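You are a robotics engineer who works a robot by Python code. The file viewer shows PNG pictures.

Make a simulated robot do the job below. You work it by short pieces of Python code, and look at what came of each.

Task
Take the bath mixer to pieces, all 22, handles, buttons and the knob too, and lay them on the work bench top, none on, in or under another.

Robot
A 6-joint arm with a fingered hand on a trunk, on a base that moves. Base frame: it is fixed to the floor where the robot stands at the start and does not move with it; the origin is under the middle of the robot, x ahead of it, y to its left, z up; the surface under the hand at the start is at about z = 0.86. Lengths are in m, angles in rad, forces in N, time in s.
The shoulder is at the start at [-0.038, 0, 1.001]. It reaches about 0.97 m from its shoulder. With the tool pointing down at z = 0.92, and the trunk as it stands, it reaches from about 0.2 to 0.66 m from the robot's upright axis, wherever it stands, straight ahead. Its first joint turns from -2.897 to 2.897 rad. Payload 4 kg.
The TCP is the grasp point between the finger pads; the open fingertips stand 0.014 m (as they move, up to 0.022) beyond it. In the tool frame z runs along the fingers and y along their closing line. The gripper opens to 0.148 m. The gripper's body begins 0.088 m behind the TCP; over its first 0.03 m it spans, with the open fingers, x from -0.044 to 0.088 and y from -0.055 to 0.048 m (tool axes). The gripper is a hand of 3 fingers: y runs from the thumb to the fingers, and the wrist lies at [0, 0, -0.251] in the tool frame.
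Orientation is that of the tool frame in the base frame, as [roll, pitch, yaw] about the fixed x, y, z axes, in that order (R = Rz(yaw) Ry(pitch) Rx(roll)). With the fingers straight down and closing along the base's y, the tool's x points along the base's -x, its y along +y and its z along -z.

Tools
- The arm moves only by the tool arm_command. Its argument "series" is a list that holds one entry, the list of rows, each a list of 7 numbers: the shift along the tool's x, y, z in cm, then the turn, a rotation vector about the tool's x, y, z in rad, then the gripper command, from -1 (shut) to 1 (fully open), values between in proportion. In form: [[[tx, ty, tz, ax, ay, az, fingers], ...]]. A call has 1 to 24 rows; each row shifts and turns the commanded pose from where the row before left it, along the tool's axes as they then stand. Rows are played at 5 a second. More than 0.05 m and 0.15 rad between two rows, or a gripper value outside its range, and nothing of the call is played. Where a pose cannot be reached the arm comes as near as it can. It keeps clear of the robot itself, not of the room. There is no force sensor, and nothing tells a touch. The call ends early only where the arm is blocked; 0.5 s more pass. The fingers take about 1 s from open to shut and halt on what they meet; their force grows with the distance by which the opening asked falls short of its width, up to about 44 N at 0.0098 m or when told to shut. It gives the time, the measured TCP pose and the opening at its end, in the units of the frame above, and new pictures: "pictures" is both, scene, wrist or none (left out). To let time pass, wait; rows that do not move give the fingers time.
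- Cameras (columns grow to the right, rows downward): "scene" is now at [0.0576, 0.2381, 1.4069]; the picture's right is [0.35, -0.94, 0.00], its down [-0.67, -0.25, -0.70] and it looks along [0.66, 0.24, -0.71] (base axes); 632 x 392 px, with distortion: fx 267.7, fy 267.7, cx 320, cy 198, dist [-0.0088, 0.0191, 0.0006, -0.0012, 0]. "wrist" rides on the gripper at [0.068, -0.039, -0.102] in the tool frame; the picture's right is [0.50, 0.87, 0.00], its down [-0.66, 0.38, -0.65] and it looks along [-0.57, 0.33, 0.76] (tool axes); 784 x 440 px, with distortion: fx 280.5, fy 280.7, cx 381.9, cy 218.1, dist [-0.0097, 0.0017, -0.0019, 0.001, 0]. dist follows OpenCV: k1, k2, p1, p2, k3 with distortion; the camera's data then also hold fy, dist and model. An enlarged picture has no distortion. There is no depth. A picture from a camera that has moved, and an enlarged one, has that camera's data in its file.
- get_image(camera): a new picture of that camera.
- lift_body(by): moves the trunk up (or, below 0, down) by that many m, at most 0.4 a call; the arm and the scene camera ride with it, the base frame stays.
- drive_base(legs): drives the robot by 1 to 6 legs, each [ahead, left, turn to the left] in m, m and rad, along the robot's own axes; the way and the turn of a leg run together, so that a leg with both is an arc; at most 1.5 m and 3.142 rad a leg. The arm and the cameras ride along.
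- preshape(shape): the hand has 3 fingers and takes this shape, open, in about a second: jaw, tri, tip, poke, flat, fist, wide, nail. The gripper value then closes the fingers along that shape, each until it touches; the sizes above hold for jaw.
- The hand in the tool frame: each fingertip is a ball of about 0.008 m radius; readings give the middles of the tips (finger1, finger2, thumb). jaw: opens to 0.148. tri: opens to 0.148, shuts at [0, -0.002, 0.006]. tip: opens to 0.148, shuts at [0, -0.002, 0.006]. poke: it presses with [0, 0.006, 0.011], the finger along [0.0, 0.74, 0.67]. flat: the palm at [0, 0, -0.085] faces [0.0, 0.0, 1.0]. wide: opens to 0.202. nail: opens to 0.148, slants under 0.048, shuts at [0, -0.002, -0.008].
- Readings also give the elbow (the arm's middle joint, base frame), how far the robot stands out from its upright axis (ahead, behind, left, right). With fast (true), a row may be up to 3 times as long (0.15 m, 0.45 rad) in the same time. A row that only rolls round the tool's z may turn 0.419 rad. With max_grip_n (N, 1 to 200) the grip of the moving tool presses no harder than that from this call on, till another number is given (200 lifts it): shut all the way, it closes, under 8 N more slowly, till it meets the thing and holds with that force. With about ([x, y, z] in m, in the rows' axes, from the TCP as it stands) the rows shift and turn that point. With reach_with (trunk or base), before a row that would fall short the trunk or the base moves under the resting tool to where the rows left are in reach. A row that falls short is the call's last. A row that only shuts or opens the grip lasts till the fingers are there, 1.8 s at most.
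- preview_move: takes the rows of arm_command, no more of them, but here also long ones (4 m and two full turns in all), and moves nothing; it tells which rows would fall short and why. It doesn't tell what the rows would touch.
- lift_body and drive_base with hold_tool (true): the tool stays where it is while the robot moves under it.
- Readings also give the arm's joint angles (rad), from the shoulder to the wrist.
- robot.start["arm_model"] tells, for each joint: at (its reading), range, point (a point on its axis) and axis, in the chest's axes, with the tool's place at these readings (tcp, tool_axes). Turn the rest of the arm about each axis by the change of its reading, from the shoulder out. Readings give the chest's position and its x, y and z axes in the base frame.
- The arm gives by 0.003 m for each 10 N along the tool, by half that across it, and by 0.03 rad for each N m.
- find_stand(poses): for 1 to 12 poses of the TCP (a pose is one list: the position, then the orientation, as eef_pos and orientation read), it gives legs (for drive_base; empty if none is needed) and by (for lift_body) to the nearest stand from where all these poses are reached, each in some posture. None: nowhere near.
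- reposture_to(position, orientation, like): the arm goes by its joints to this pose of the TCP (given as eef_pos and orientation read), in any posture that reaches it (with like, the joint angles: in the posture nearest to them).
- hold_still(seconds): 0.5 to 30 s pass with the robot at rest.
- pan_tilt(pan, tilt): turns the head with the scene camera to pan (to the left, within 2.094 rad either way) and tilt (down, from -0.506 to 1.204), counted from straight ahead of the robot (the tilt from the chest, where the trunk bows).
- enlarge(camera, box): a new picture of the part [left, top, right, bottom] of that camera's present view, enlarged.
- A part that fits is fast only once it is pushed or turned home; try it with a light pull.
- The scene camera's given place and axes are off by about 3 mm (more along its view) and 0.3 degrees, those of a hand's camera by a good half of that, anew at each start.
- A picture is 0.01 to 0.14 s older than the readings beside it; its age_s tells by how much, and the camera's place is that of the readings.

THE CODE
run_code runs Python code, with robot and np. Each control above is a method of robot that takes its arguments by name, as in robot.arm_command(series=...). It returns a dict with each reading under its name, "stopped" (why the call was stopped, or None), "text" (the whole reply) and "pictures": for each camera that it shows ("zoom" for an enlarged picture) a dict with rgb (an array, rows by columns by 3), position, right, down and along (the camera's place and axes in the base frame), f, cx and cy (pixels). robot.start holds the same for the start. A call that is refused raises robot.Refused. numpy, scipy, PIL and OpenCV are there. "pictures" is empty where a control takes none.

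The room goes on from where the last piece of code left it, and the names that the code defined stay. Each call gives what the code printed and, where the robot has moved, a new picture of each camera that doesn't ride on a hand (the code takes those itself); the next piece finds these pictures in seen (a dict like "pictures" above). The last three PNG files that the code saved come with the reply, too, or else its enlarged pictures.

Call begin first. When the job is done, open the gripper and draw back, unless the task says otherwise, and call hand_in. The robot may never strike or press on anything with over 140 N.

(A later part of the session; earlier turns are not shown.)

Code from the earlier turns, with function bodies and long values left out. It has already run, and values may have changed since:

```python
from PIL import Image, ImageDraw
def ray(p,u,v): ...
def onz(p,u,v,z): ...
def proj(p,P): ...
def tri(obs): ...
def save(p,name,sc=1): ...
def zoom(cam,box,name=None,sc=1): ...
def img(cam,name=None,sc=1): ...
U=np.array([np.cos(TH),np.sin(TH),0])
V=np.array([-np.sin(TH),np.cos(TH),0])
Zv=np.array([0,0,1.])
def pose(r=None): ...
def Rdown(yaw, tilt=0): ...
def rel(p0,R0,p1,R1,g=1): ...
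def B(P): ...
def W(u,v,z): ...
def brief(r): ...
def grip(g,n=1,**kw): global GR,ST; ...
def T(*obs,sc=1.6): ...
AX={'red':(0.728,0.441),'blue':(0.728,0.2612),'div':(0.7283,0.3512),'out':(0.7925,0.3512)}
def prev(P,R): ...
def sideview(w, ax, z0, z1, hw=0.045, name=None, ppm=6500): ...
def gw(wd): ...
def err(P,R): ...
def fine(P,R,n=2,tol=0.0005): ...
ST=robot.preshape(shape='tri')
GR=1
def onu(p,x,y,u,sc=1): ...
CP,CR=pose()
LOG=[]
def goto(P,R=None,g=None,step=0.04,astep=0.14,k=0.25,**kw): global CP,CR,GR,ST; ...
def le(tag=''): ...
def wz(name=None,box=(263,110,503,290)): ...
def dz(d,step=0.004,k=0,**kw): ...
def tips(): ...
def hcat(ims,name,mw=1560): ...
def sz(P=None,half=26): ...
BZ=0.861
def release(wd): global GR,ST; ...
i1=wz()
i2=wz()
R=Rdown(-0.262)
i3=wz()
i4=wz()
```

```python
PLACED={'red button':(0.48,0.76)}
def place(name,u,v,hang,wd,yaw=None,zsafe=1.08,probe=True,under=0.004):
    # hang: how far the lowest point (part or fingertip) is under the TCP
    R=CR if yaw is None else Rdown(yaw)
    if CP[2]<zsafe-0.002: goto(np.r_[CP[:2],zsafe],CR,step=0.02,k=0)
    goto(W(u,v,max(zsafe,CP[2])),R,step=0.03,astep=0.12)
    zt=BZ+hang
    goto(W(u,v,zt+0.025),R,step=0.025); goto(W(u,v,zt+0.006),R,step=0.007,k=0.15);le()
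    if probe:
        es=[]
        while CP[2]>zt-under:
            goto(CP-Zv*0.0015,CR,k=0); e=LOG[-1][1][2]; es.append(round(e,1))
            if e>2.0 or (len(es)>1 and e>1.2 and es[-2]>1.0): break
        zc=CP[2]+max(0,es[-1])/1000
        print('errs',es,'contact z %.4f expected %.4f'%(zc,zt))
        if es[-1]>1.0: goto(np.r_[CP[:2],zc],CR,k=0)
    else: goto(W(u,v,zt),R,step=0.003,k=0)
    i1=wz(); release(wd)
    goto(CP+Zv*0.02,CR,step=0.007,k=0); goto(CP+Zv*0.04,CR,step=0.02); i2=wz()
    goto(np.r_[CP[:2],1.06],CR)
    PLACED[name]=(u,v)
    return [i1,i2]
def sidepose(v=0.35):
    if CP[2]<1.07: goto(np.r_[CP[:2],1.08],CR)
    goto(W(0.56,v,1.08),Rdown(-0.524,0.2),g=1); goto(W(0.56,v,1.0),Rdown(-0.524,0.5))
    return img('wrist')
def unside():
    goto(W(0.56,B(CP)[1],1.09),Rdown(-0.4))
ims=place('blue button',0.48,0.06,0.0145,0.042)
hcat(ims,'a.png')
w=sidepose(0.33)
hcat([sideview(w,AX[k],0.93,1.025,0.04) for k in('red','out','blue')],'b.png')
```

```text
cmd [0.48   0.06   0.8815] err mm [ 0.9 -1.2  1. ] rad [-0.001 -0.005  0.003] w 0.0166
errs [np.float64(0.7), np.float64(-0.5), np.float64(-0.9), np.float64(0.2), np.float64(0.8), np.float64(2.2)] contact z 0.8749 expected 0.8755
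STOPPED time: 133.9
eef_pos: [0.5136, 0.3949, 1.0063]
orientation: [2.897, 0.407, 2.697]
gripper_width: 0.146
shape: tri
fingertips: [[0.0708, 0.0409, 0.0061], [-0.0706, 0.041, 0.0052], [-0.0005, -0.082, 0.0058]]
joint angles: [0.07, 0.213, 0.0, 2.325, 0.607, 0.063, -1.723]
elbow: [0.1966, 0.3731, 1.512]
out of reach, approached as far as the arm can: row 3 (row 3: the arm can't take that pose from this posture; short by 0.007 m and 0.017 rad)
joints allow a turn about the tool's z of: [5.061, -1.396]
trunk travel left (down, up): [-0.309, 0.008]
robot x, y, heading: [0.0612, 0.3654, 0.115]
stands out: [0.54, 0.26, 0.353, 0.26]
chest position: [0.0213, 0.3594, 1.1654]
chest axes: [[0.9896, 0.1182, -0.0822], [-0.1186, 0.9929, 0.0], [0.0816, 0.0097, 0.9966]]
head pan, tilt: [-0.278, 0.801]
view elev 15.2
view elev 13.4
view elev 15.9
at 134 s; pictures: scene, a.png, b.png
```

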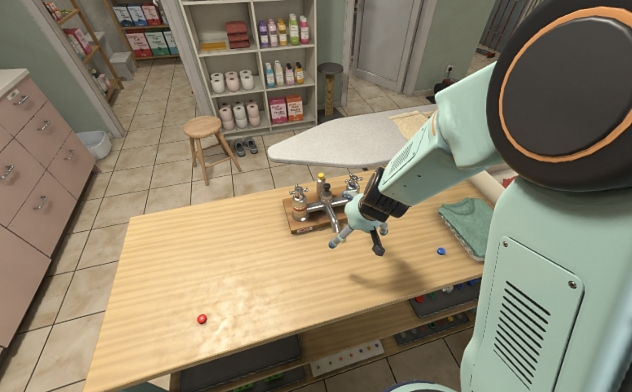

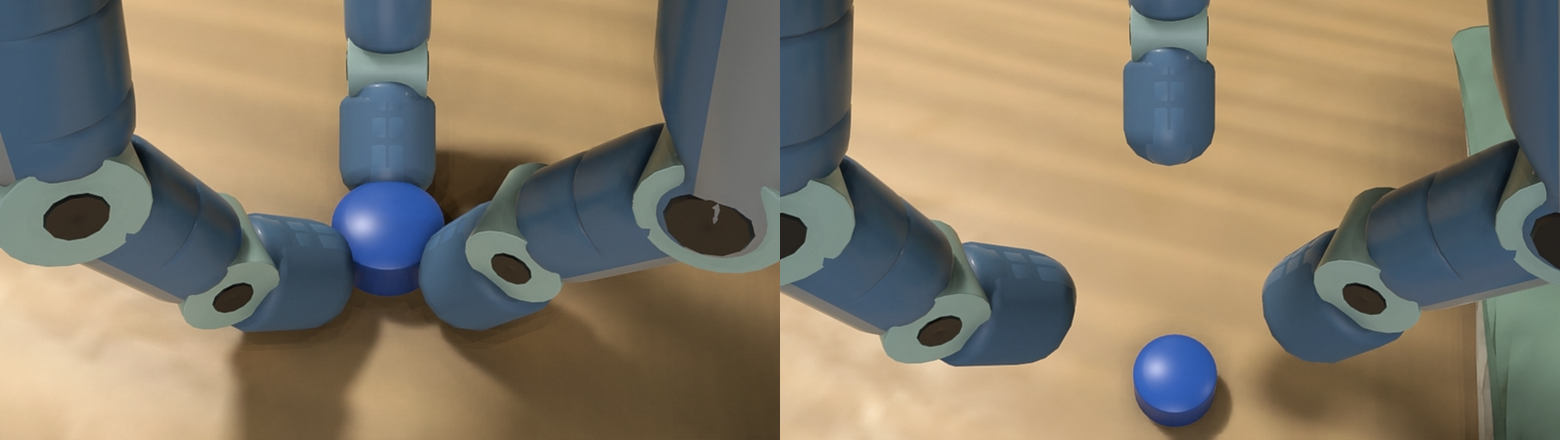

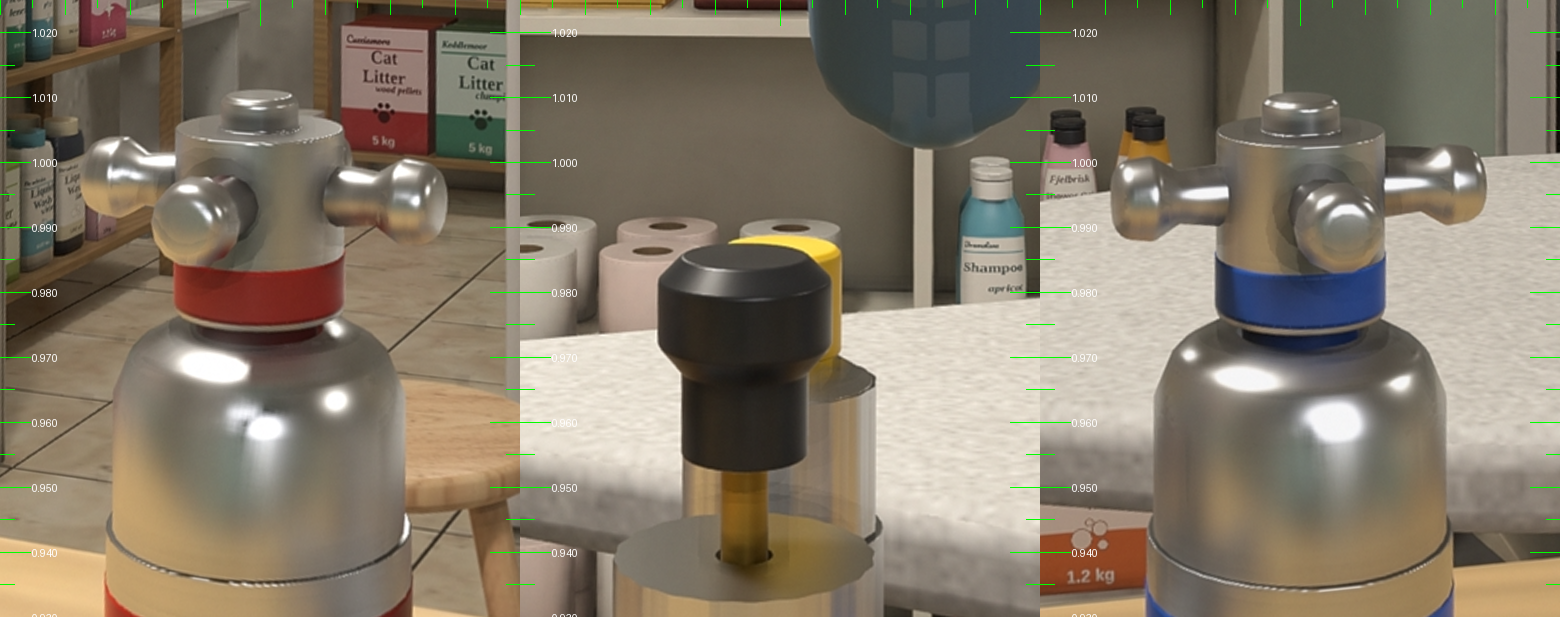

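```python
goto(W(0.56,0.33,1.08),Rdown(-0.524,0.2),step=0.02,k=0.6);le(); print(ST['joint angles'])
def az(a): return np.cos(np.radians(a))*U+np.sin(np.radians(a))*V
R=Rdown(0.262)
C=W(*AX['red'],0)+0.0105*az(225)
goto(C+Zv*1.08,R,g=gw(0.066),k=0.5);le();goto(C+Zv*1.04,R,step=0.02,k=0.4);le();goto(C+Zv*1.022,R,step=0.01);le()
i1=wz(box=(243,90,523,300))
goto(C+Zv*1.002,R,step=0.005);le()
i2=wz(box=(243,90,523,300))
hcat([i1,i2],'a.png'); sz().save('b.png')
```

```text
cmd [0.56 0.33 1.08] err mm [ 0.5  2.  -0.8] rad [0.004 0.003 0.003] w 0.146
[0.054, 0.154, 0.0, 2.03, 0.035, 0.677, -1.134]
 cmd [0.7206 0.4336 1.08  ] err mm [ 1.9  0.2 -0.3] rad [0.    0.003 0.005] w 0.0727
 cmd [0.7206 0.4336 1.04  ] err mm [ 0.6 -0.6  0.2] rad [0.001 0.001 0.004] w 0.0659
 cmd [0.7206 0.4336 1.022 ] err mm [-0.3 -0.6 -0.7] rad [ 0.001 -0.001 -0.009] w 0.066
 cmd [0.7206 0.4336 1.002 ] err mm [-1.3 -1.4 -0.8] rad [ 0.001 -0.001 -0.009] w 0.066
at 140 s; pictures: scene, a.png, b.png
```

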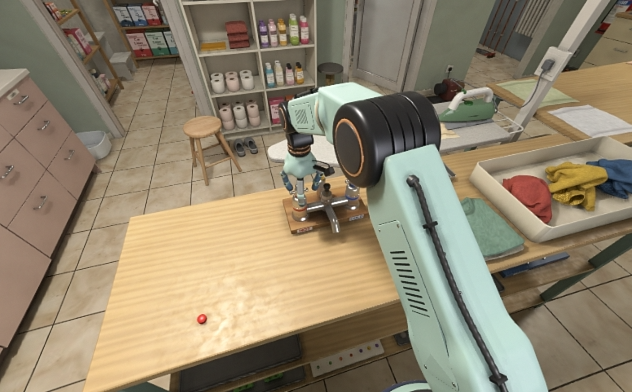

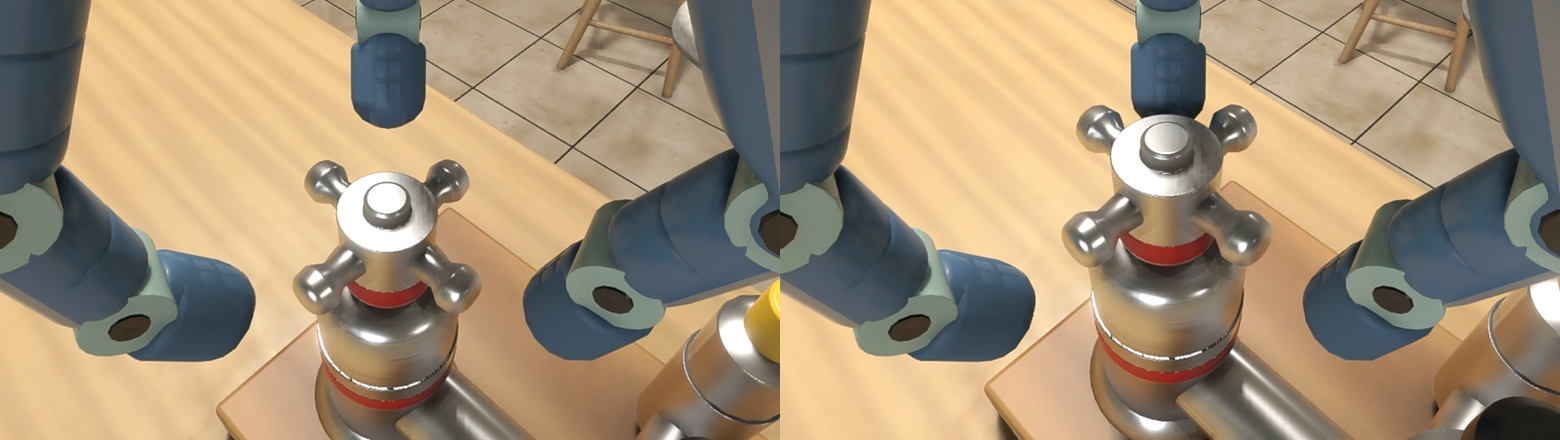

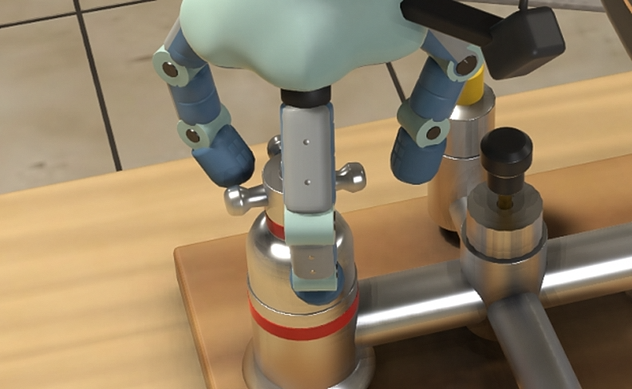

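```python
def circ(dr,Z,c,r,col,flip=True,n=40):
    pts=[proj(Z,c+r*az(a)) for a in np.linspace(0,360,n)]
    H,Wd=Z['rgb'].shape[:2]
    dr.line([((Wd-1-x,H-1-y) if flip else (x,y)) for x,y in pts],fill=col)
def ball(dr,Z,c,r,col,flip=True):
    x,y=proj(Z,c);H,Wd=Z['rgb'].shape[:2]
    if flip:x,y=Wd-1-x,H-1-y
    rr=r*Z['f']/((c-Z['position'])@Z['along']); dr.ellipse([x-rr,y-rr,x+rr,y+rr],outline=col)
def ov(rings=(),balls=(),box=(243,90,523,300),showtips=True):
    Z=zoom('wrist',box); im=Image.fromarray(Z['rgb']).rotate(180);dr=ImageDraw.Draw(im)
    for ax,r,z in rings: circ(dr,Z,W(*ax,z),r,(0,255,0))
    for c,r in balls: ball(dr,Z,c,r,(0,255,0))
    if showtips:
        p,R=pose()
        for t in ST['fingertips']: ball(dr,Z,p+R.apply(t),0.008,(255,255,0))
    globals()['LZ']=Z
    return im
im=ov([(AX['red'],0.013,1.005),(AX['red'],0.006,1.010)],[(W(*AX['red'],0.996)+0.0235*az(a),0.0065) for a in (0,90,180,270)])
im.resize((1400,int(im.height*1400/im.width)),Image.LANCZOS).save('a.png')
```

```text
at 140 s; pictures: a.png
```

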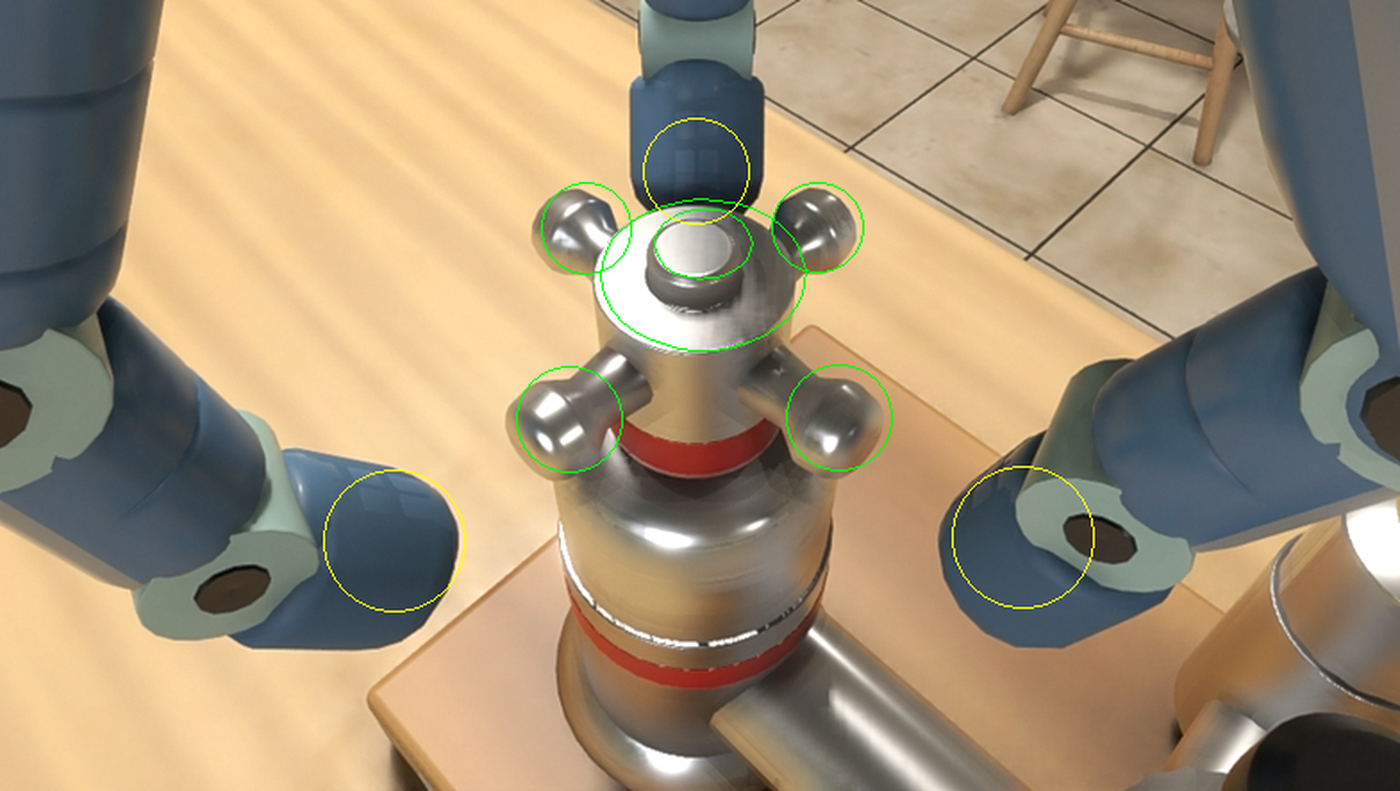

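```python
BX=(243,90,523,300)
grip(-1,max_grip_n=12);print(tips(),err(CP,CR)); i1=wz(box=BX)
dz(0.003,0.0015);print(tips())
dz(0.003,0.0015);print(tips())
i2=wz(box=BX)
hcat([i1,i2],'a.png')
```

```text
('r', array([28.1, 30.8, 25.8]), 'z', array([5.4, 5.4, 5.4]), 'w', 0.0396) (array([-0.9149, -1.5906, -0.9   ]), array([-0.0013, -0.0013, -0.0071]))
dz+0.003 cmd [0.7203 0.4332 1.0048] err mm [-0.8 -1.6 -3.4] rad [-0.002 -0.    -0.007] w 0.0394
('r', array([27.1, 29.9, 25.8]), 'z', array([5.1, 6.3, 5.4]), 'w', 0.0394)
dz+0.003 cmd [0.7203 0.4332 1.0078] err mm [-1.2 -0.4  0.7] rad [-0.001 -0.001 -0.007] w 0.0391
('r', array([27.1, 29.9, 25.8]), 'z', array([5.1, 6.3, 5.4]), 'w', 0.0391)
at 143 s; pictures: scene, a.png
```

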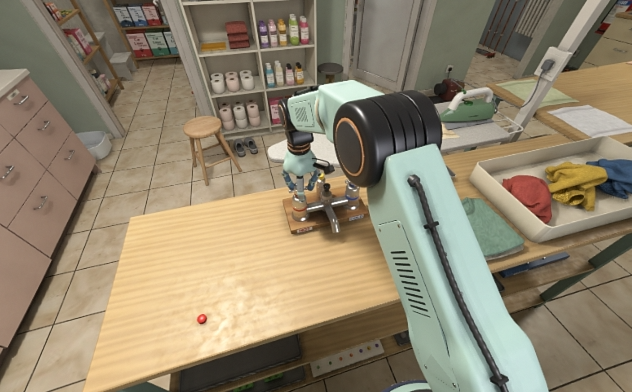

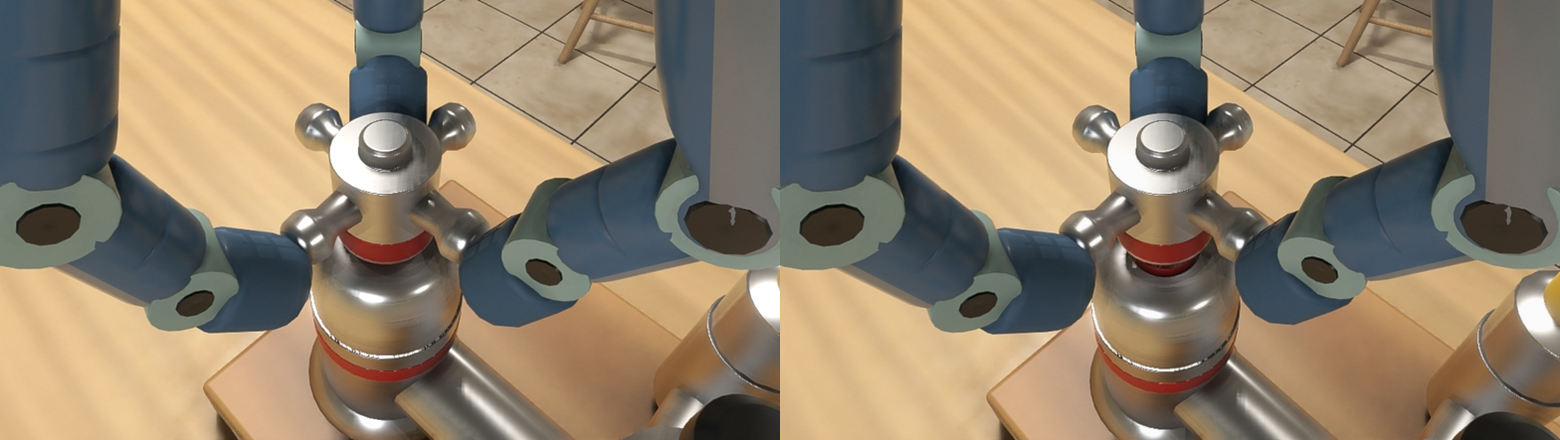

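```python
dz(0.012,0.003);print(tips()); i1=wz(box=BX)
dz(0.015,0.004);print(tips())
dz(0.02,0.007);print(tips()); i2=wz(box=BX)
hcat([i1,i2],'a.png'); sz(CP-Zv*0.04,34).save('b.png')
```

```text
dz+0.012 cmd [0.7203 0.4332 1.0198] err mm [-1.1  0.4  0.3] rad [ 0.001 -0.001 -0.007] w 0.0386
('r', array([27.4, 31.1, 25.3]), 'z', array([4.7, 5.3, 5.5]), 'w', 0.0386)
dz+0.015 cmd [0.7203 0.4332 1.0348] err mm [-0.1  1.5 -0.4] rad [-0.002 -0.    -0.007] w 0.0384
('r', array([27.4, 31.1, 25.3]), 'z', array([4.7, 5.3, 5.5]), 'w', 0.0384)
dz+0.020 cmd [0.7203 0.4332 1.0548] err mm [-1.3 -0.4 -0.3] rad [-0.001 -0.001 -0.007] w 0.0384
('r', array([27.4, 31.1, 25.3]), 'z', array([4.7, 5.3, 5.5]), 'w', 0.0384)
at 147 s; pictures: scene, a.png, b.png
```

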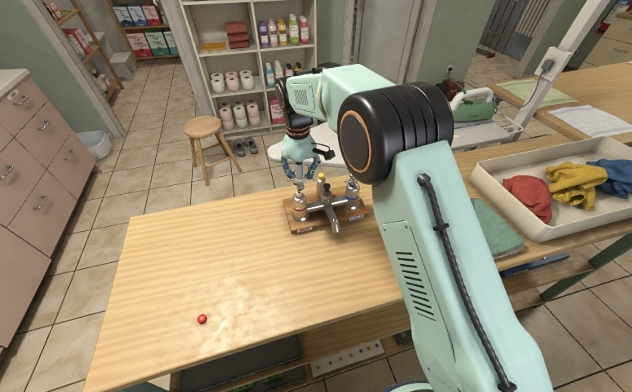

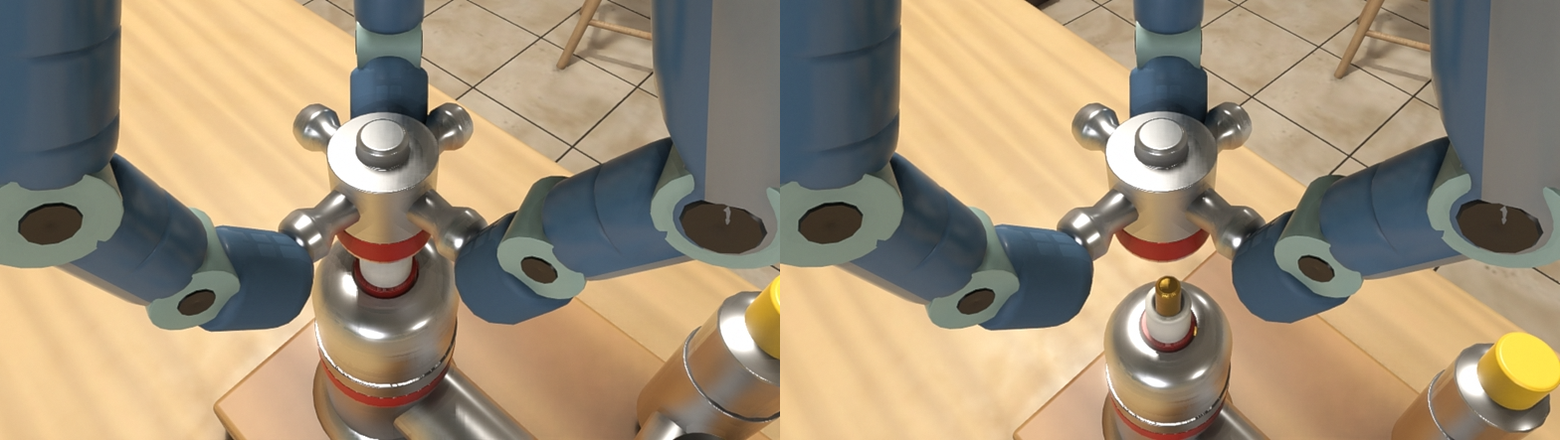

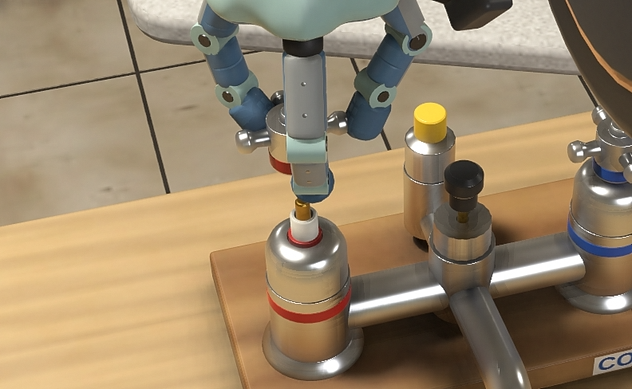

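```python
ims=place('red handle',0.49,0.66,0.0235,0.066)
hcat(ims,'a.png')
R=Rdown(0.262)
C=W(*AX['blue'],0)+0.0105*az(225)
goto(np.r_[CP[:2],1.08],CR)
goto(C+Zv*1.08,R,g=gw(0.066));goto(C+Zv*1.04,R,step=0.02,k=0.35);goto(C+Zv*1.022,R,step=0.01);le()
goto(C+Zv*1.002,R,step=0.005);le()
im=ov([(AX['blue'],0.013,1.005),(AX['blue'],0.006,1.010)],[(W(*AX['blue'],0.996)+0.0235*az(a),0.0065) for a in (0,90,180,270)]); im.save('b.png')
```

```text
cmd [0.49   0.66   0.8905] err mm [-0.6 -0.7  0.2] rad [-0.     0.001  0.003] w 0.0377
errs [np.float64(-1.3), np.float64(0.3), np.float64(0.1), np.float64(1.2), np.float64(-0.5), np.float64(0.5), np.float64(2.0)] contact z 0.8820 expected 0.8845
 cmd [0.7206 0.2538 1.022 ] err mm [-0.4  2.3  0.2] rad [-0.004 -0.002 -0.006] w 0.0653
 cmd [0.7206 0.2538 1.002 ] err mm [-0.3  0.1  1.5] rad [-0.004 -0.002 -0.006] w 0.0653
at 168 s; pictures: scene, a.png, b.png
```

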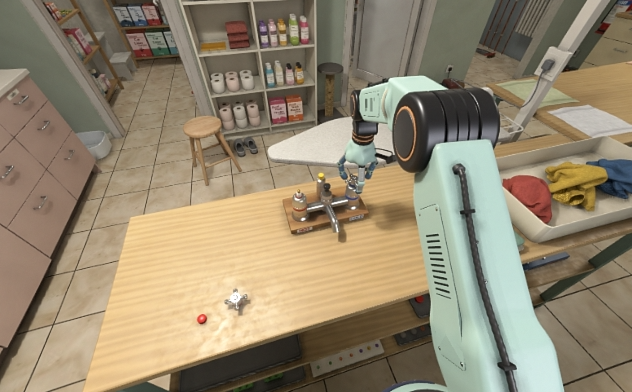

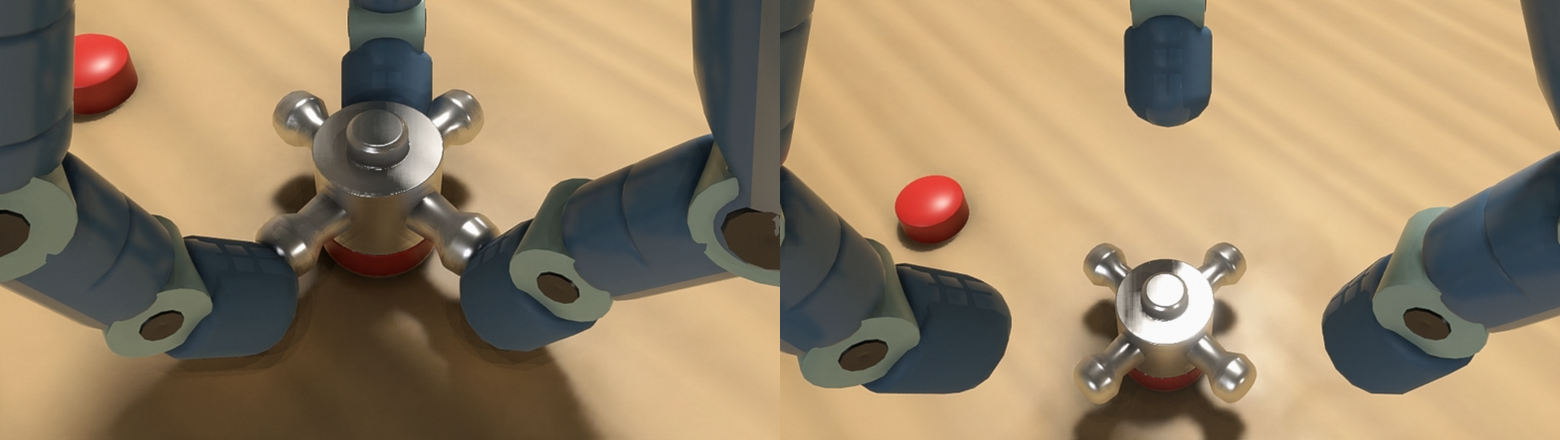

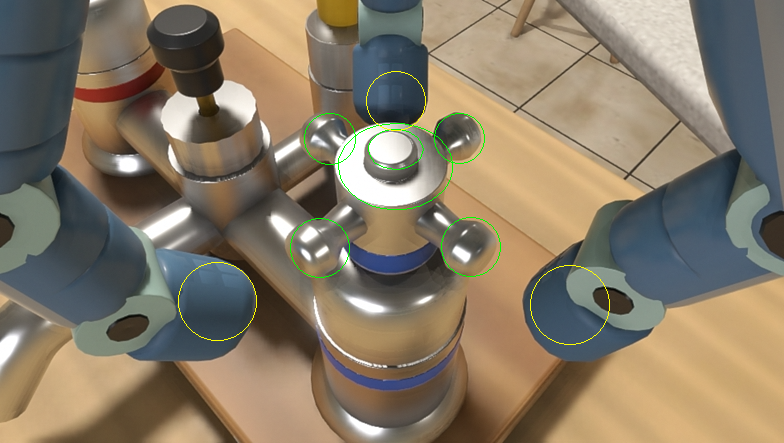

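```python
grip(-1,max_grip_n=12);print(tips(),err(CP,CR))
dz(0.003,0.0015);dz(0.004,0.0015);print(tips())
if LOG[-1][1][2]>-2.5:
    dz(0.012,0.003); i1=wz(box=BX)
    dz(0.015,0.004);dz(0.02,0.007);print(tips()); i2=wz(box=BX)
    hcat([i1,i2],'a.png')
else: wz('a.png',box=BX)
```

```text
('r', array([28.4, 29.4, 26.3]), 'z', array([5.9, 5.1, 6.1]), 'w', 0.0409) (array([-0.1593, -1.2267,  0.125 ]), array([-0.005 , -0.002 , -0.0058]))
dz+0.003 cmd [0.7205 0.2538 1.0054] err mm [-0.2 -1.2 -2.6] rad [-0.    -0.    -0.003] w 0.0406
dz+0.004 cmd [0.7205 0.2538 1.0094] err mm [-1.  -0.2 -5.9] rad [-0.002  0.004 -0.005] w 0.0405
('r', array([28.4, 29. , 26.3]), 'z', array([5.9, 6.3, 6.1]), 'w', 0.0405)
at 171 s; pictures: scene, a.png
```

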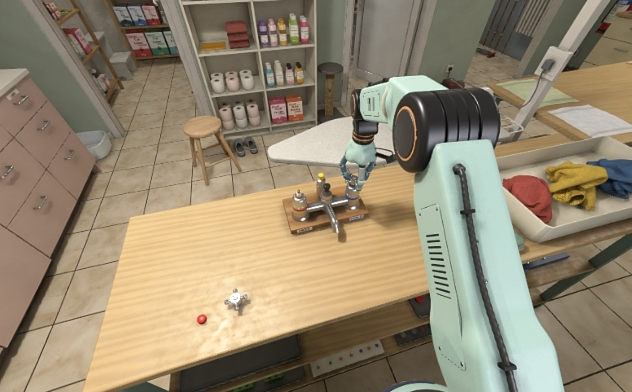

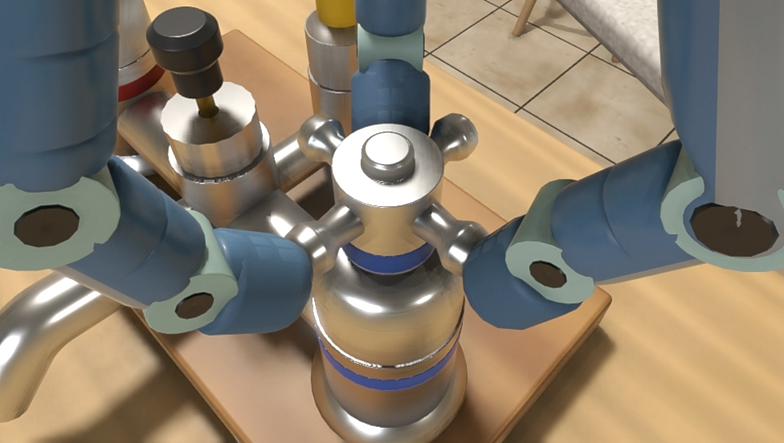

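```python
for i in range(2):
    dz(0.002,0.001);print(tips())
    if LOG[-1][1][2]>-2.5: break
wz('a.png',box=BX)
```

```text
dz+0.002 cmd [0.7205 0.2538 1.0114] err mm [-1.   0.1 -1.5] rad [-0.001 -0.001 -0.003] w 0.04
('r', array([28.4, 29. , 26.3]), 'z', array([5.9, 6.3, 6.1]), 'w', 0.04)
at 172 s; pictures: scene, a.png
```

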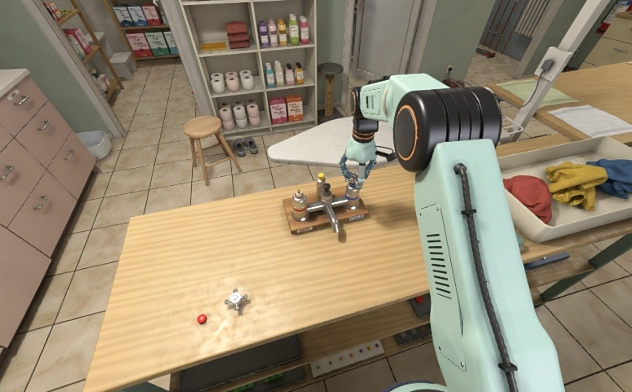

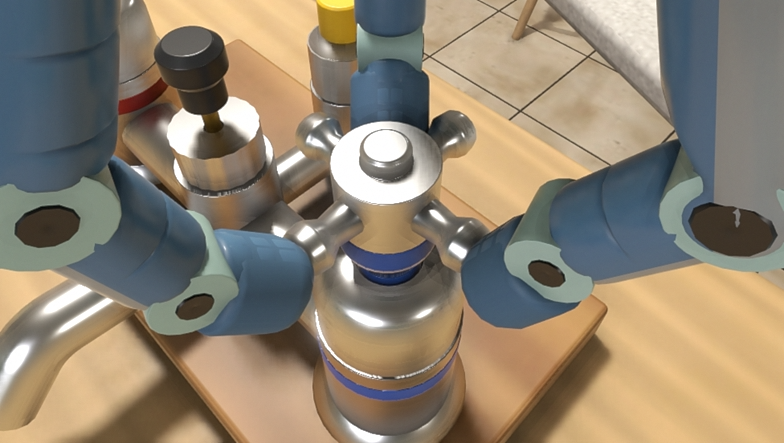

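```python
dz(0.012,0.003);dz(0.015,0.004);dz(0.02,0.007);print(tips()); i2=wz(box=BX)
ims=place('blue handle',0.49,0.145,0.022,0.066)
hcat([i2,ims[1]],'a.png')
def sidepose(v=0.35,u=0.59,z=1.0):
    if CP[2]<1.07: goto(np.r_[CP[:2],1.08],CR)
    goto(W(u,v,1.08),Rdown(-0.524,0.2),g=1); goto(W(u,v,z),Rdown(-0.524,0.38),step=0.025)
    return img('wrist')
def unside():
    b=B(CP);goto(W(b[0],b[1],1.08),Rdown(-0.524,0.15),step=0.025)
w=sidepose(0.39,0.58)
print(ST['joint angles'])
hcat([sideview(w,AX[k],0.93,1.01,0.03,ppm=8600) for k in('red','out','blue')],'b.png')
```

```text
dz+0.012 cmd [0.7205 0.2538 1.0234] err mm [-0.4  0.1 -0.5] rad [-0.001 -0.001 -0.003] w 0.0397
dz+0.015 cmd [0.7205 0.2538 1.0384] err mm [-1.4  0.2  0.2] rad [-0.001 -0.002 -0.003] w 0.0397
dz+0.020 cmd [0.7205 0.2538 1.0584] err mm [0.6 0.5 0.3] rad [-0.001 -0.001 -0.003] w 0.0399
('r', array([28.4, 29.9, 26.8]), 'z', array([5.9, 6.1, 6.3]), 'w', 0.0399)
 cmd [0.49  0.145 0.889] err mm [0.4 0.1 0. ] rad [-0.    -0.    -0.003] w 0.0393
errs [np.float64(-1.1), np.float64(0.1), np.float64(0.7), np.float64(1.9), np.float64(2.8)] contact z 0.8843 expected 0.8830
[-0.099, 0.283, 0.0, 2.185, -0.182, 0.218, -0.787]
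view elev 20.0
view elev 16.4
view elev 18.4
at 193 s; pictures: scene, a.png, b.png
```

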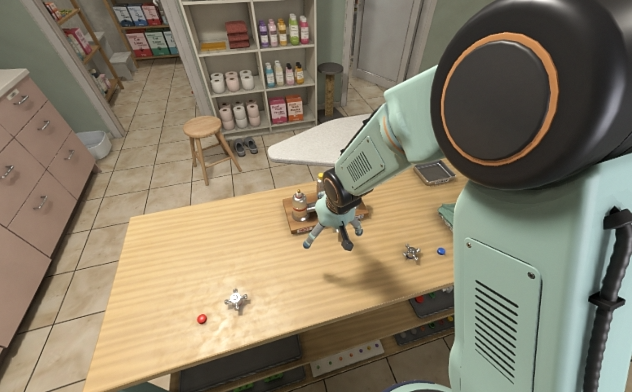

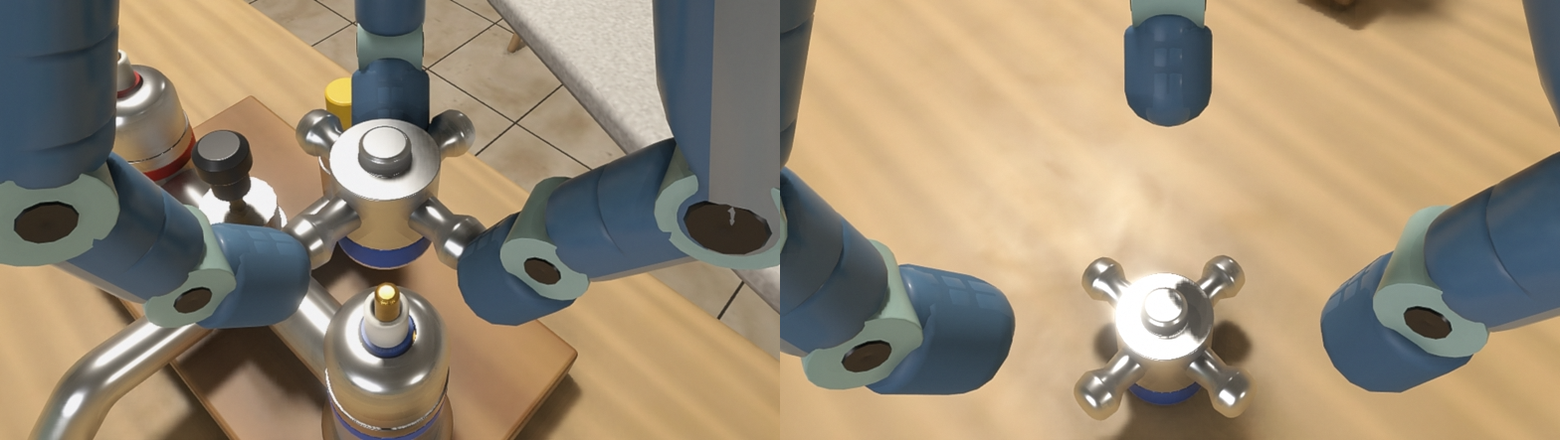

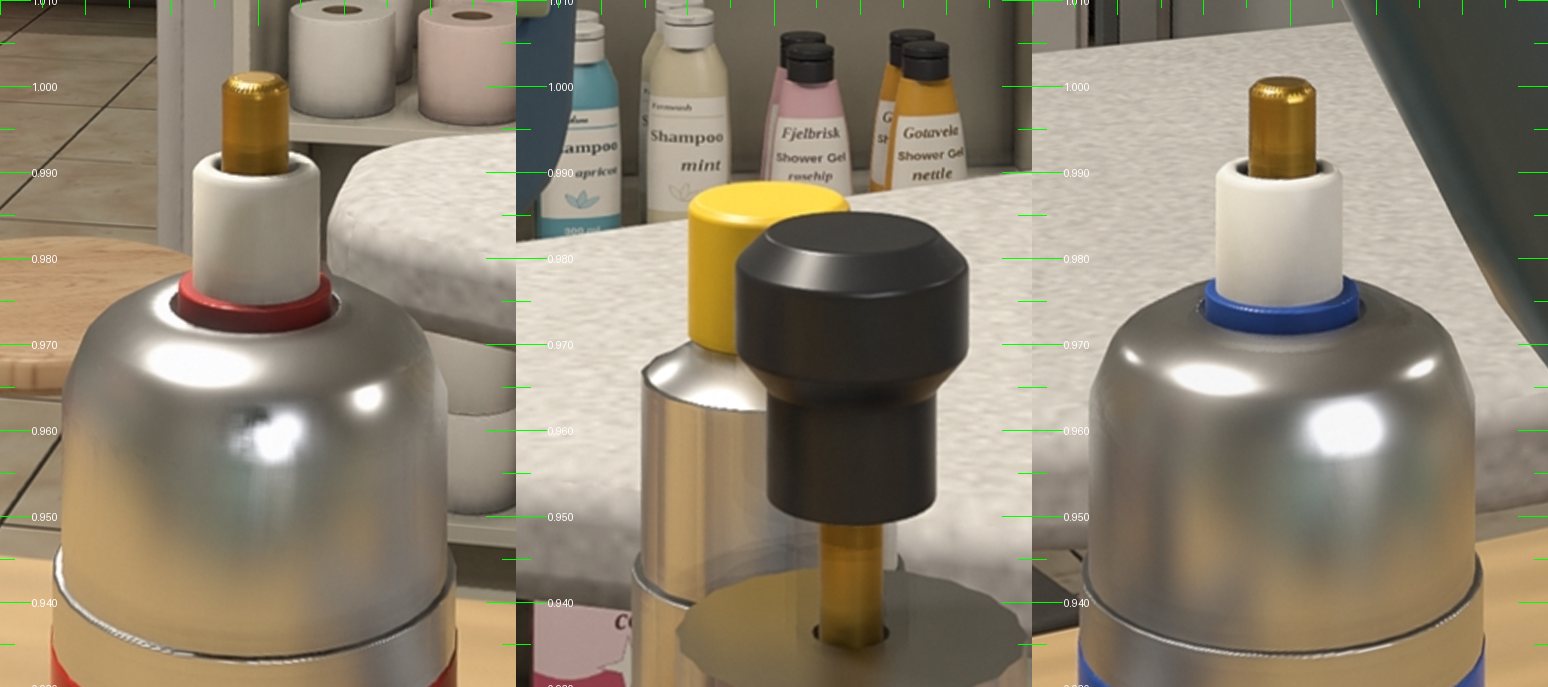

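```python
def approach(ax,z,wd,yaw=0.0,ztop=None):
    R=Rdown(yaw)
    if CP[2]<1.055: goto(np.r_[CP[:2],1.06],CR)
    goto(W(*ax,1.06),R,g=gw(wd));goto(W(*ax,z+0.03),R,step=0.02,k=0.35);goto(W(*ax,z+0.012),R,step=0.01,k=0.3)
    goto(W(*ax,z),R,step=0.005,k=0.0);le()
def pull(maxlag=6.0,maxn=6,stp=0.002):
    # raise in small steps; True once the hand has really risen
    z0=CP[2];es=[]
    for i in range(maxn):
        goto(CP+Zv*stp,CR,step=stp/2,k=0); e=LOG[-1][1][2]; es.append(round(float(e),1))
        if e<-maxlag: break
        if i>=2 and e>-1.5: break
    print('pull errs',es,'risen %.1f'%((CP[2]-z0)*1000+es[-1]),tips())
    return es[-1]>-2.0
unside()
approach(AX['red'],0.9915,0.032,0.0)
i1=ov([(AX['red'],0.0074,0.990)],box=(283,130,483,280))
grip(-1,max_grip_n=10);print(tips(),err(CP,CR))
i2=wz(box=(283,130,483,280))
ok=pull()
i3=wz(box=(283,130,483,280))
hcat([i1,i2,i3],'a.png')
```

```text
cmd [0.728  0.441  0.9915] err mm [ 0.7 -0.7 -0.4] rad [ 0.002 -0.001  0.002] w 0.032
('r', array([13.4, 13.9, 13.1]), 'z', array([5.9, 5.8, 6.2]), 'w', 0.0101) (array([ 0.5367, -0.4605, -0.3   ]), array([ 0.0017, -0.0008,  0.0016]))
pull errs [0.4, 0.1, -0.3] risen 5.7 ('r', array([13.4, 13.9, 12.9]), 'z', array([5.9, 5.8, 5.3]), 'w', 0.01)
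at 202 s; pictures: scene, a.png
```

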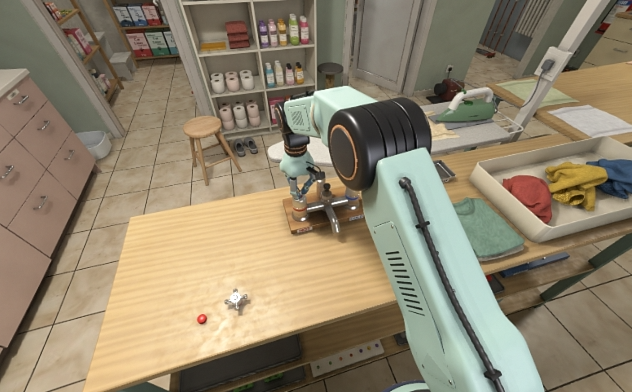

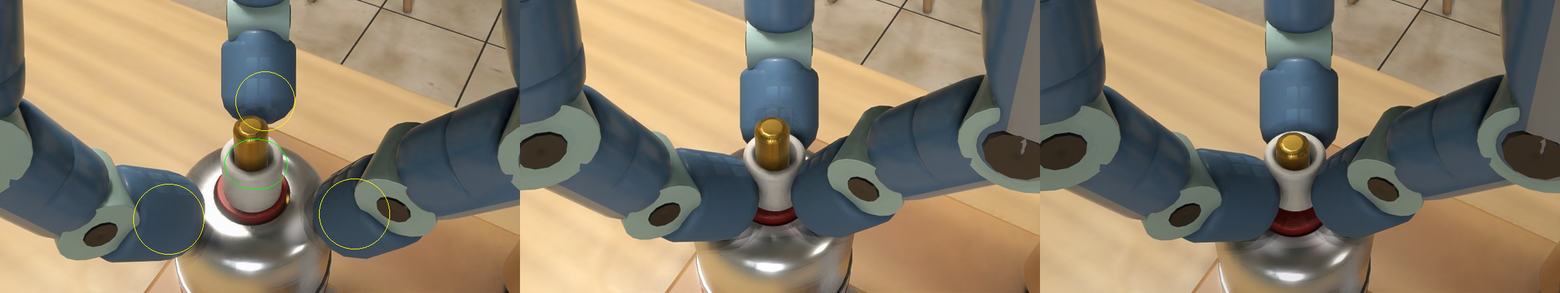

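```python
BS=(303,130,463,250)
dz(0.012,0.003); i1=wz(box=BS)
dz(0.02,0.004); dz(0.015,0.005); i2=wz(box=BS);print(tips())
hcat([i1,i2],'a.png'); sz(CP-Zv*0.035,32).resize((1264,778),Image.LANCZOS).save('b.png')
```

```text
dz+0.012 cmd [0.728  0.441  1.0095] err mm [0.2 0.5 0.5] rad [ 0.002 -0.003  0.002] w 0.0098
dz+0.020 cmd [0.728  0.441  1.0295] err mm [-0.7 -0.2  0.8] rad [ 0.002 -0.003  0.002] w 0.0099
dz+0.015 cmd [0.728  0.441  1.0445] err mm [-0.8 -0.3  0.2] rad [ 0.002 -0.003  0.002] w 0.0102
('r', array([13.4, 13. , 11.7]), 'z', array([5.9, 6. , 6.1]), 'w', 0.0102)
at 205 s; pictures: scene, a.png, b.png
```

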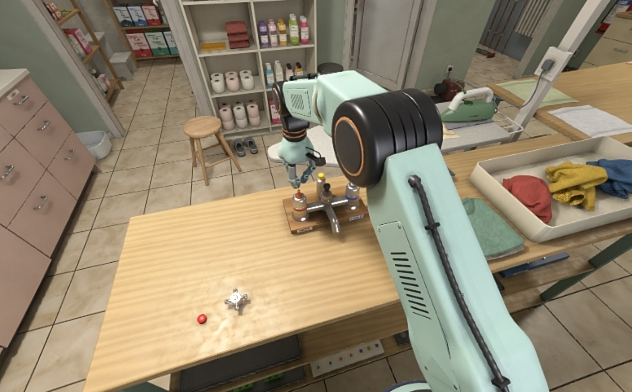

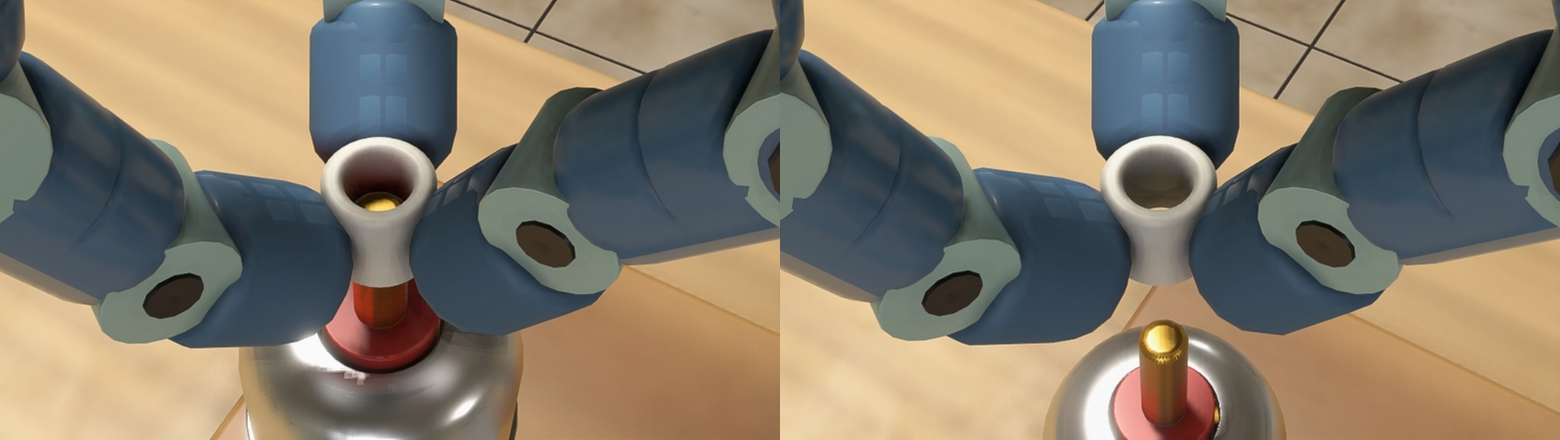

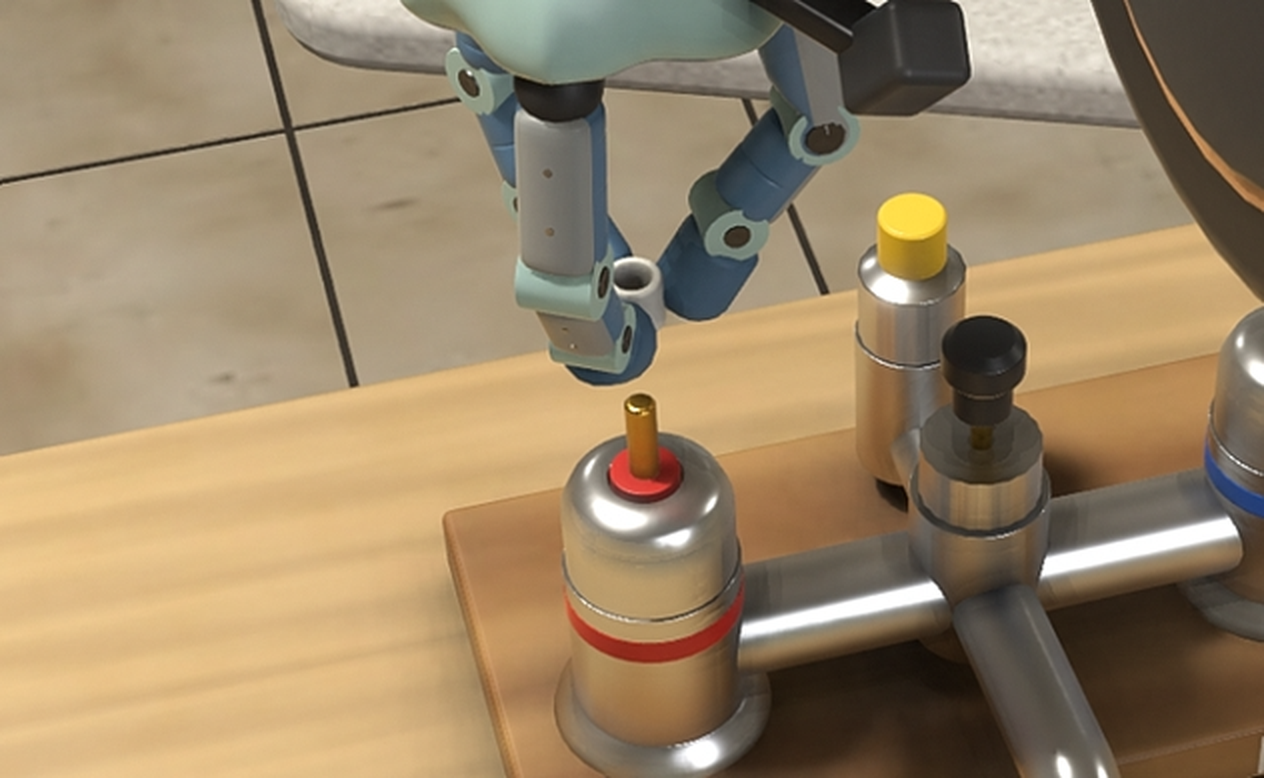

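```python
ims=place('red sleeve',0.48,0.58,0.0145,0.034,zsafe=1.05)
approach(AX['blue'],0.9915,0.032,0.0)
i1=ov([(AX['blue'],0.0074,0.990)],box=BS)
grip(-1,max_grip_n=10);print(tips(),err(CP,CR))
ok=pull()
if ok: dz(0.03,0.004);dz(0.015,0.005)
i2=wz(box=BS)
hcat(ims,'a.png');hcat([i1,i2],'b.png')
```

```text
cmd [0.48   0.58   0.8815] err mm [ 0.9  0.6 -0.4] rad [ 0.003 -0.001  0.001] w 0.011
errs [np.float64(1.1), np.float64(0.1), np.float64(-0.9), np.float64(-0.0), np.float64(0.7), np.float64(2.2)] contact z 0.8746 expected 0.8755
 cmd [0.728  0.2612 0.9915] err mm [-1.5  0.1  0.7] rad [0.002 0.002 0.001] w 0.0322
('r', array([12.4, 13.5, 12.9]), 'z', array([7.1, 5.1, 5.1]), 'w', 0.0113) (array([-1.7055,  0.1003,  0.9   ]), array([0.0023, 0.0023, 0.0006]))
pull errs [0.3, -0.2, -0.3] risen 5.7 ('r', array([12.4, 13.5, 12.9]), 'z', array([7.1, 5.1, 5.1]), 'w', 0.0113)
dz+0.030 cmd [0.728  0.2612 1.0275] err mm [-1.7 -1.  -0.6] rad [0.003 0.    0.001] w 0.0113
dz+0.015 cmd [0.728  0.2612 1.0425] err mm [-0.6  0.6 -0.7] rad [0.003 0.    0.001] w 0.0113
at 232 s; pictures: scene, a.png, b.png
```

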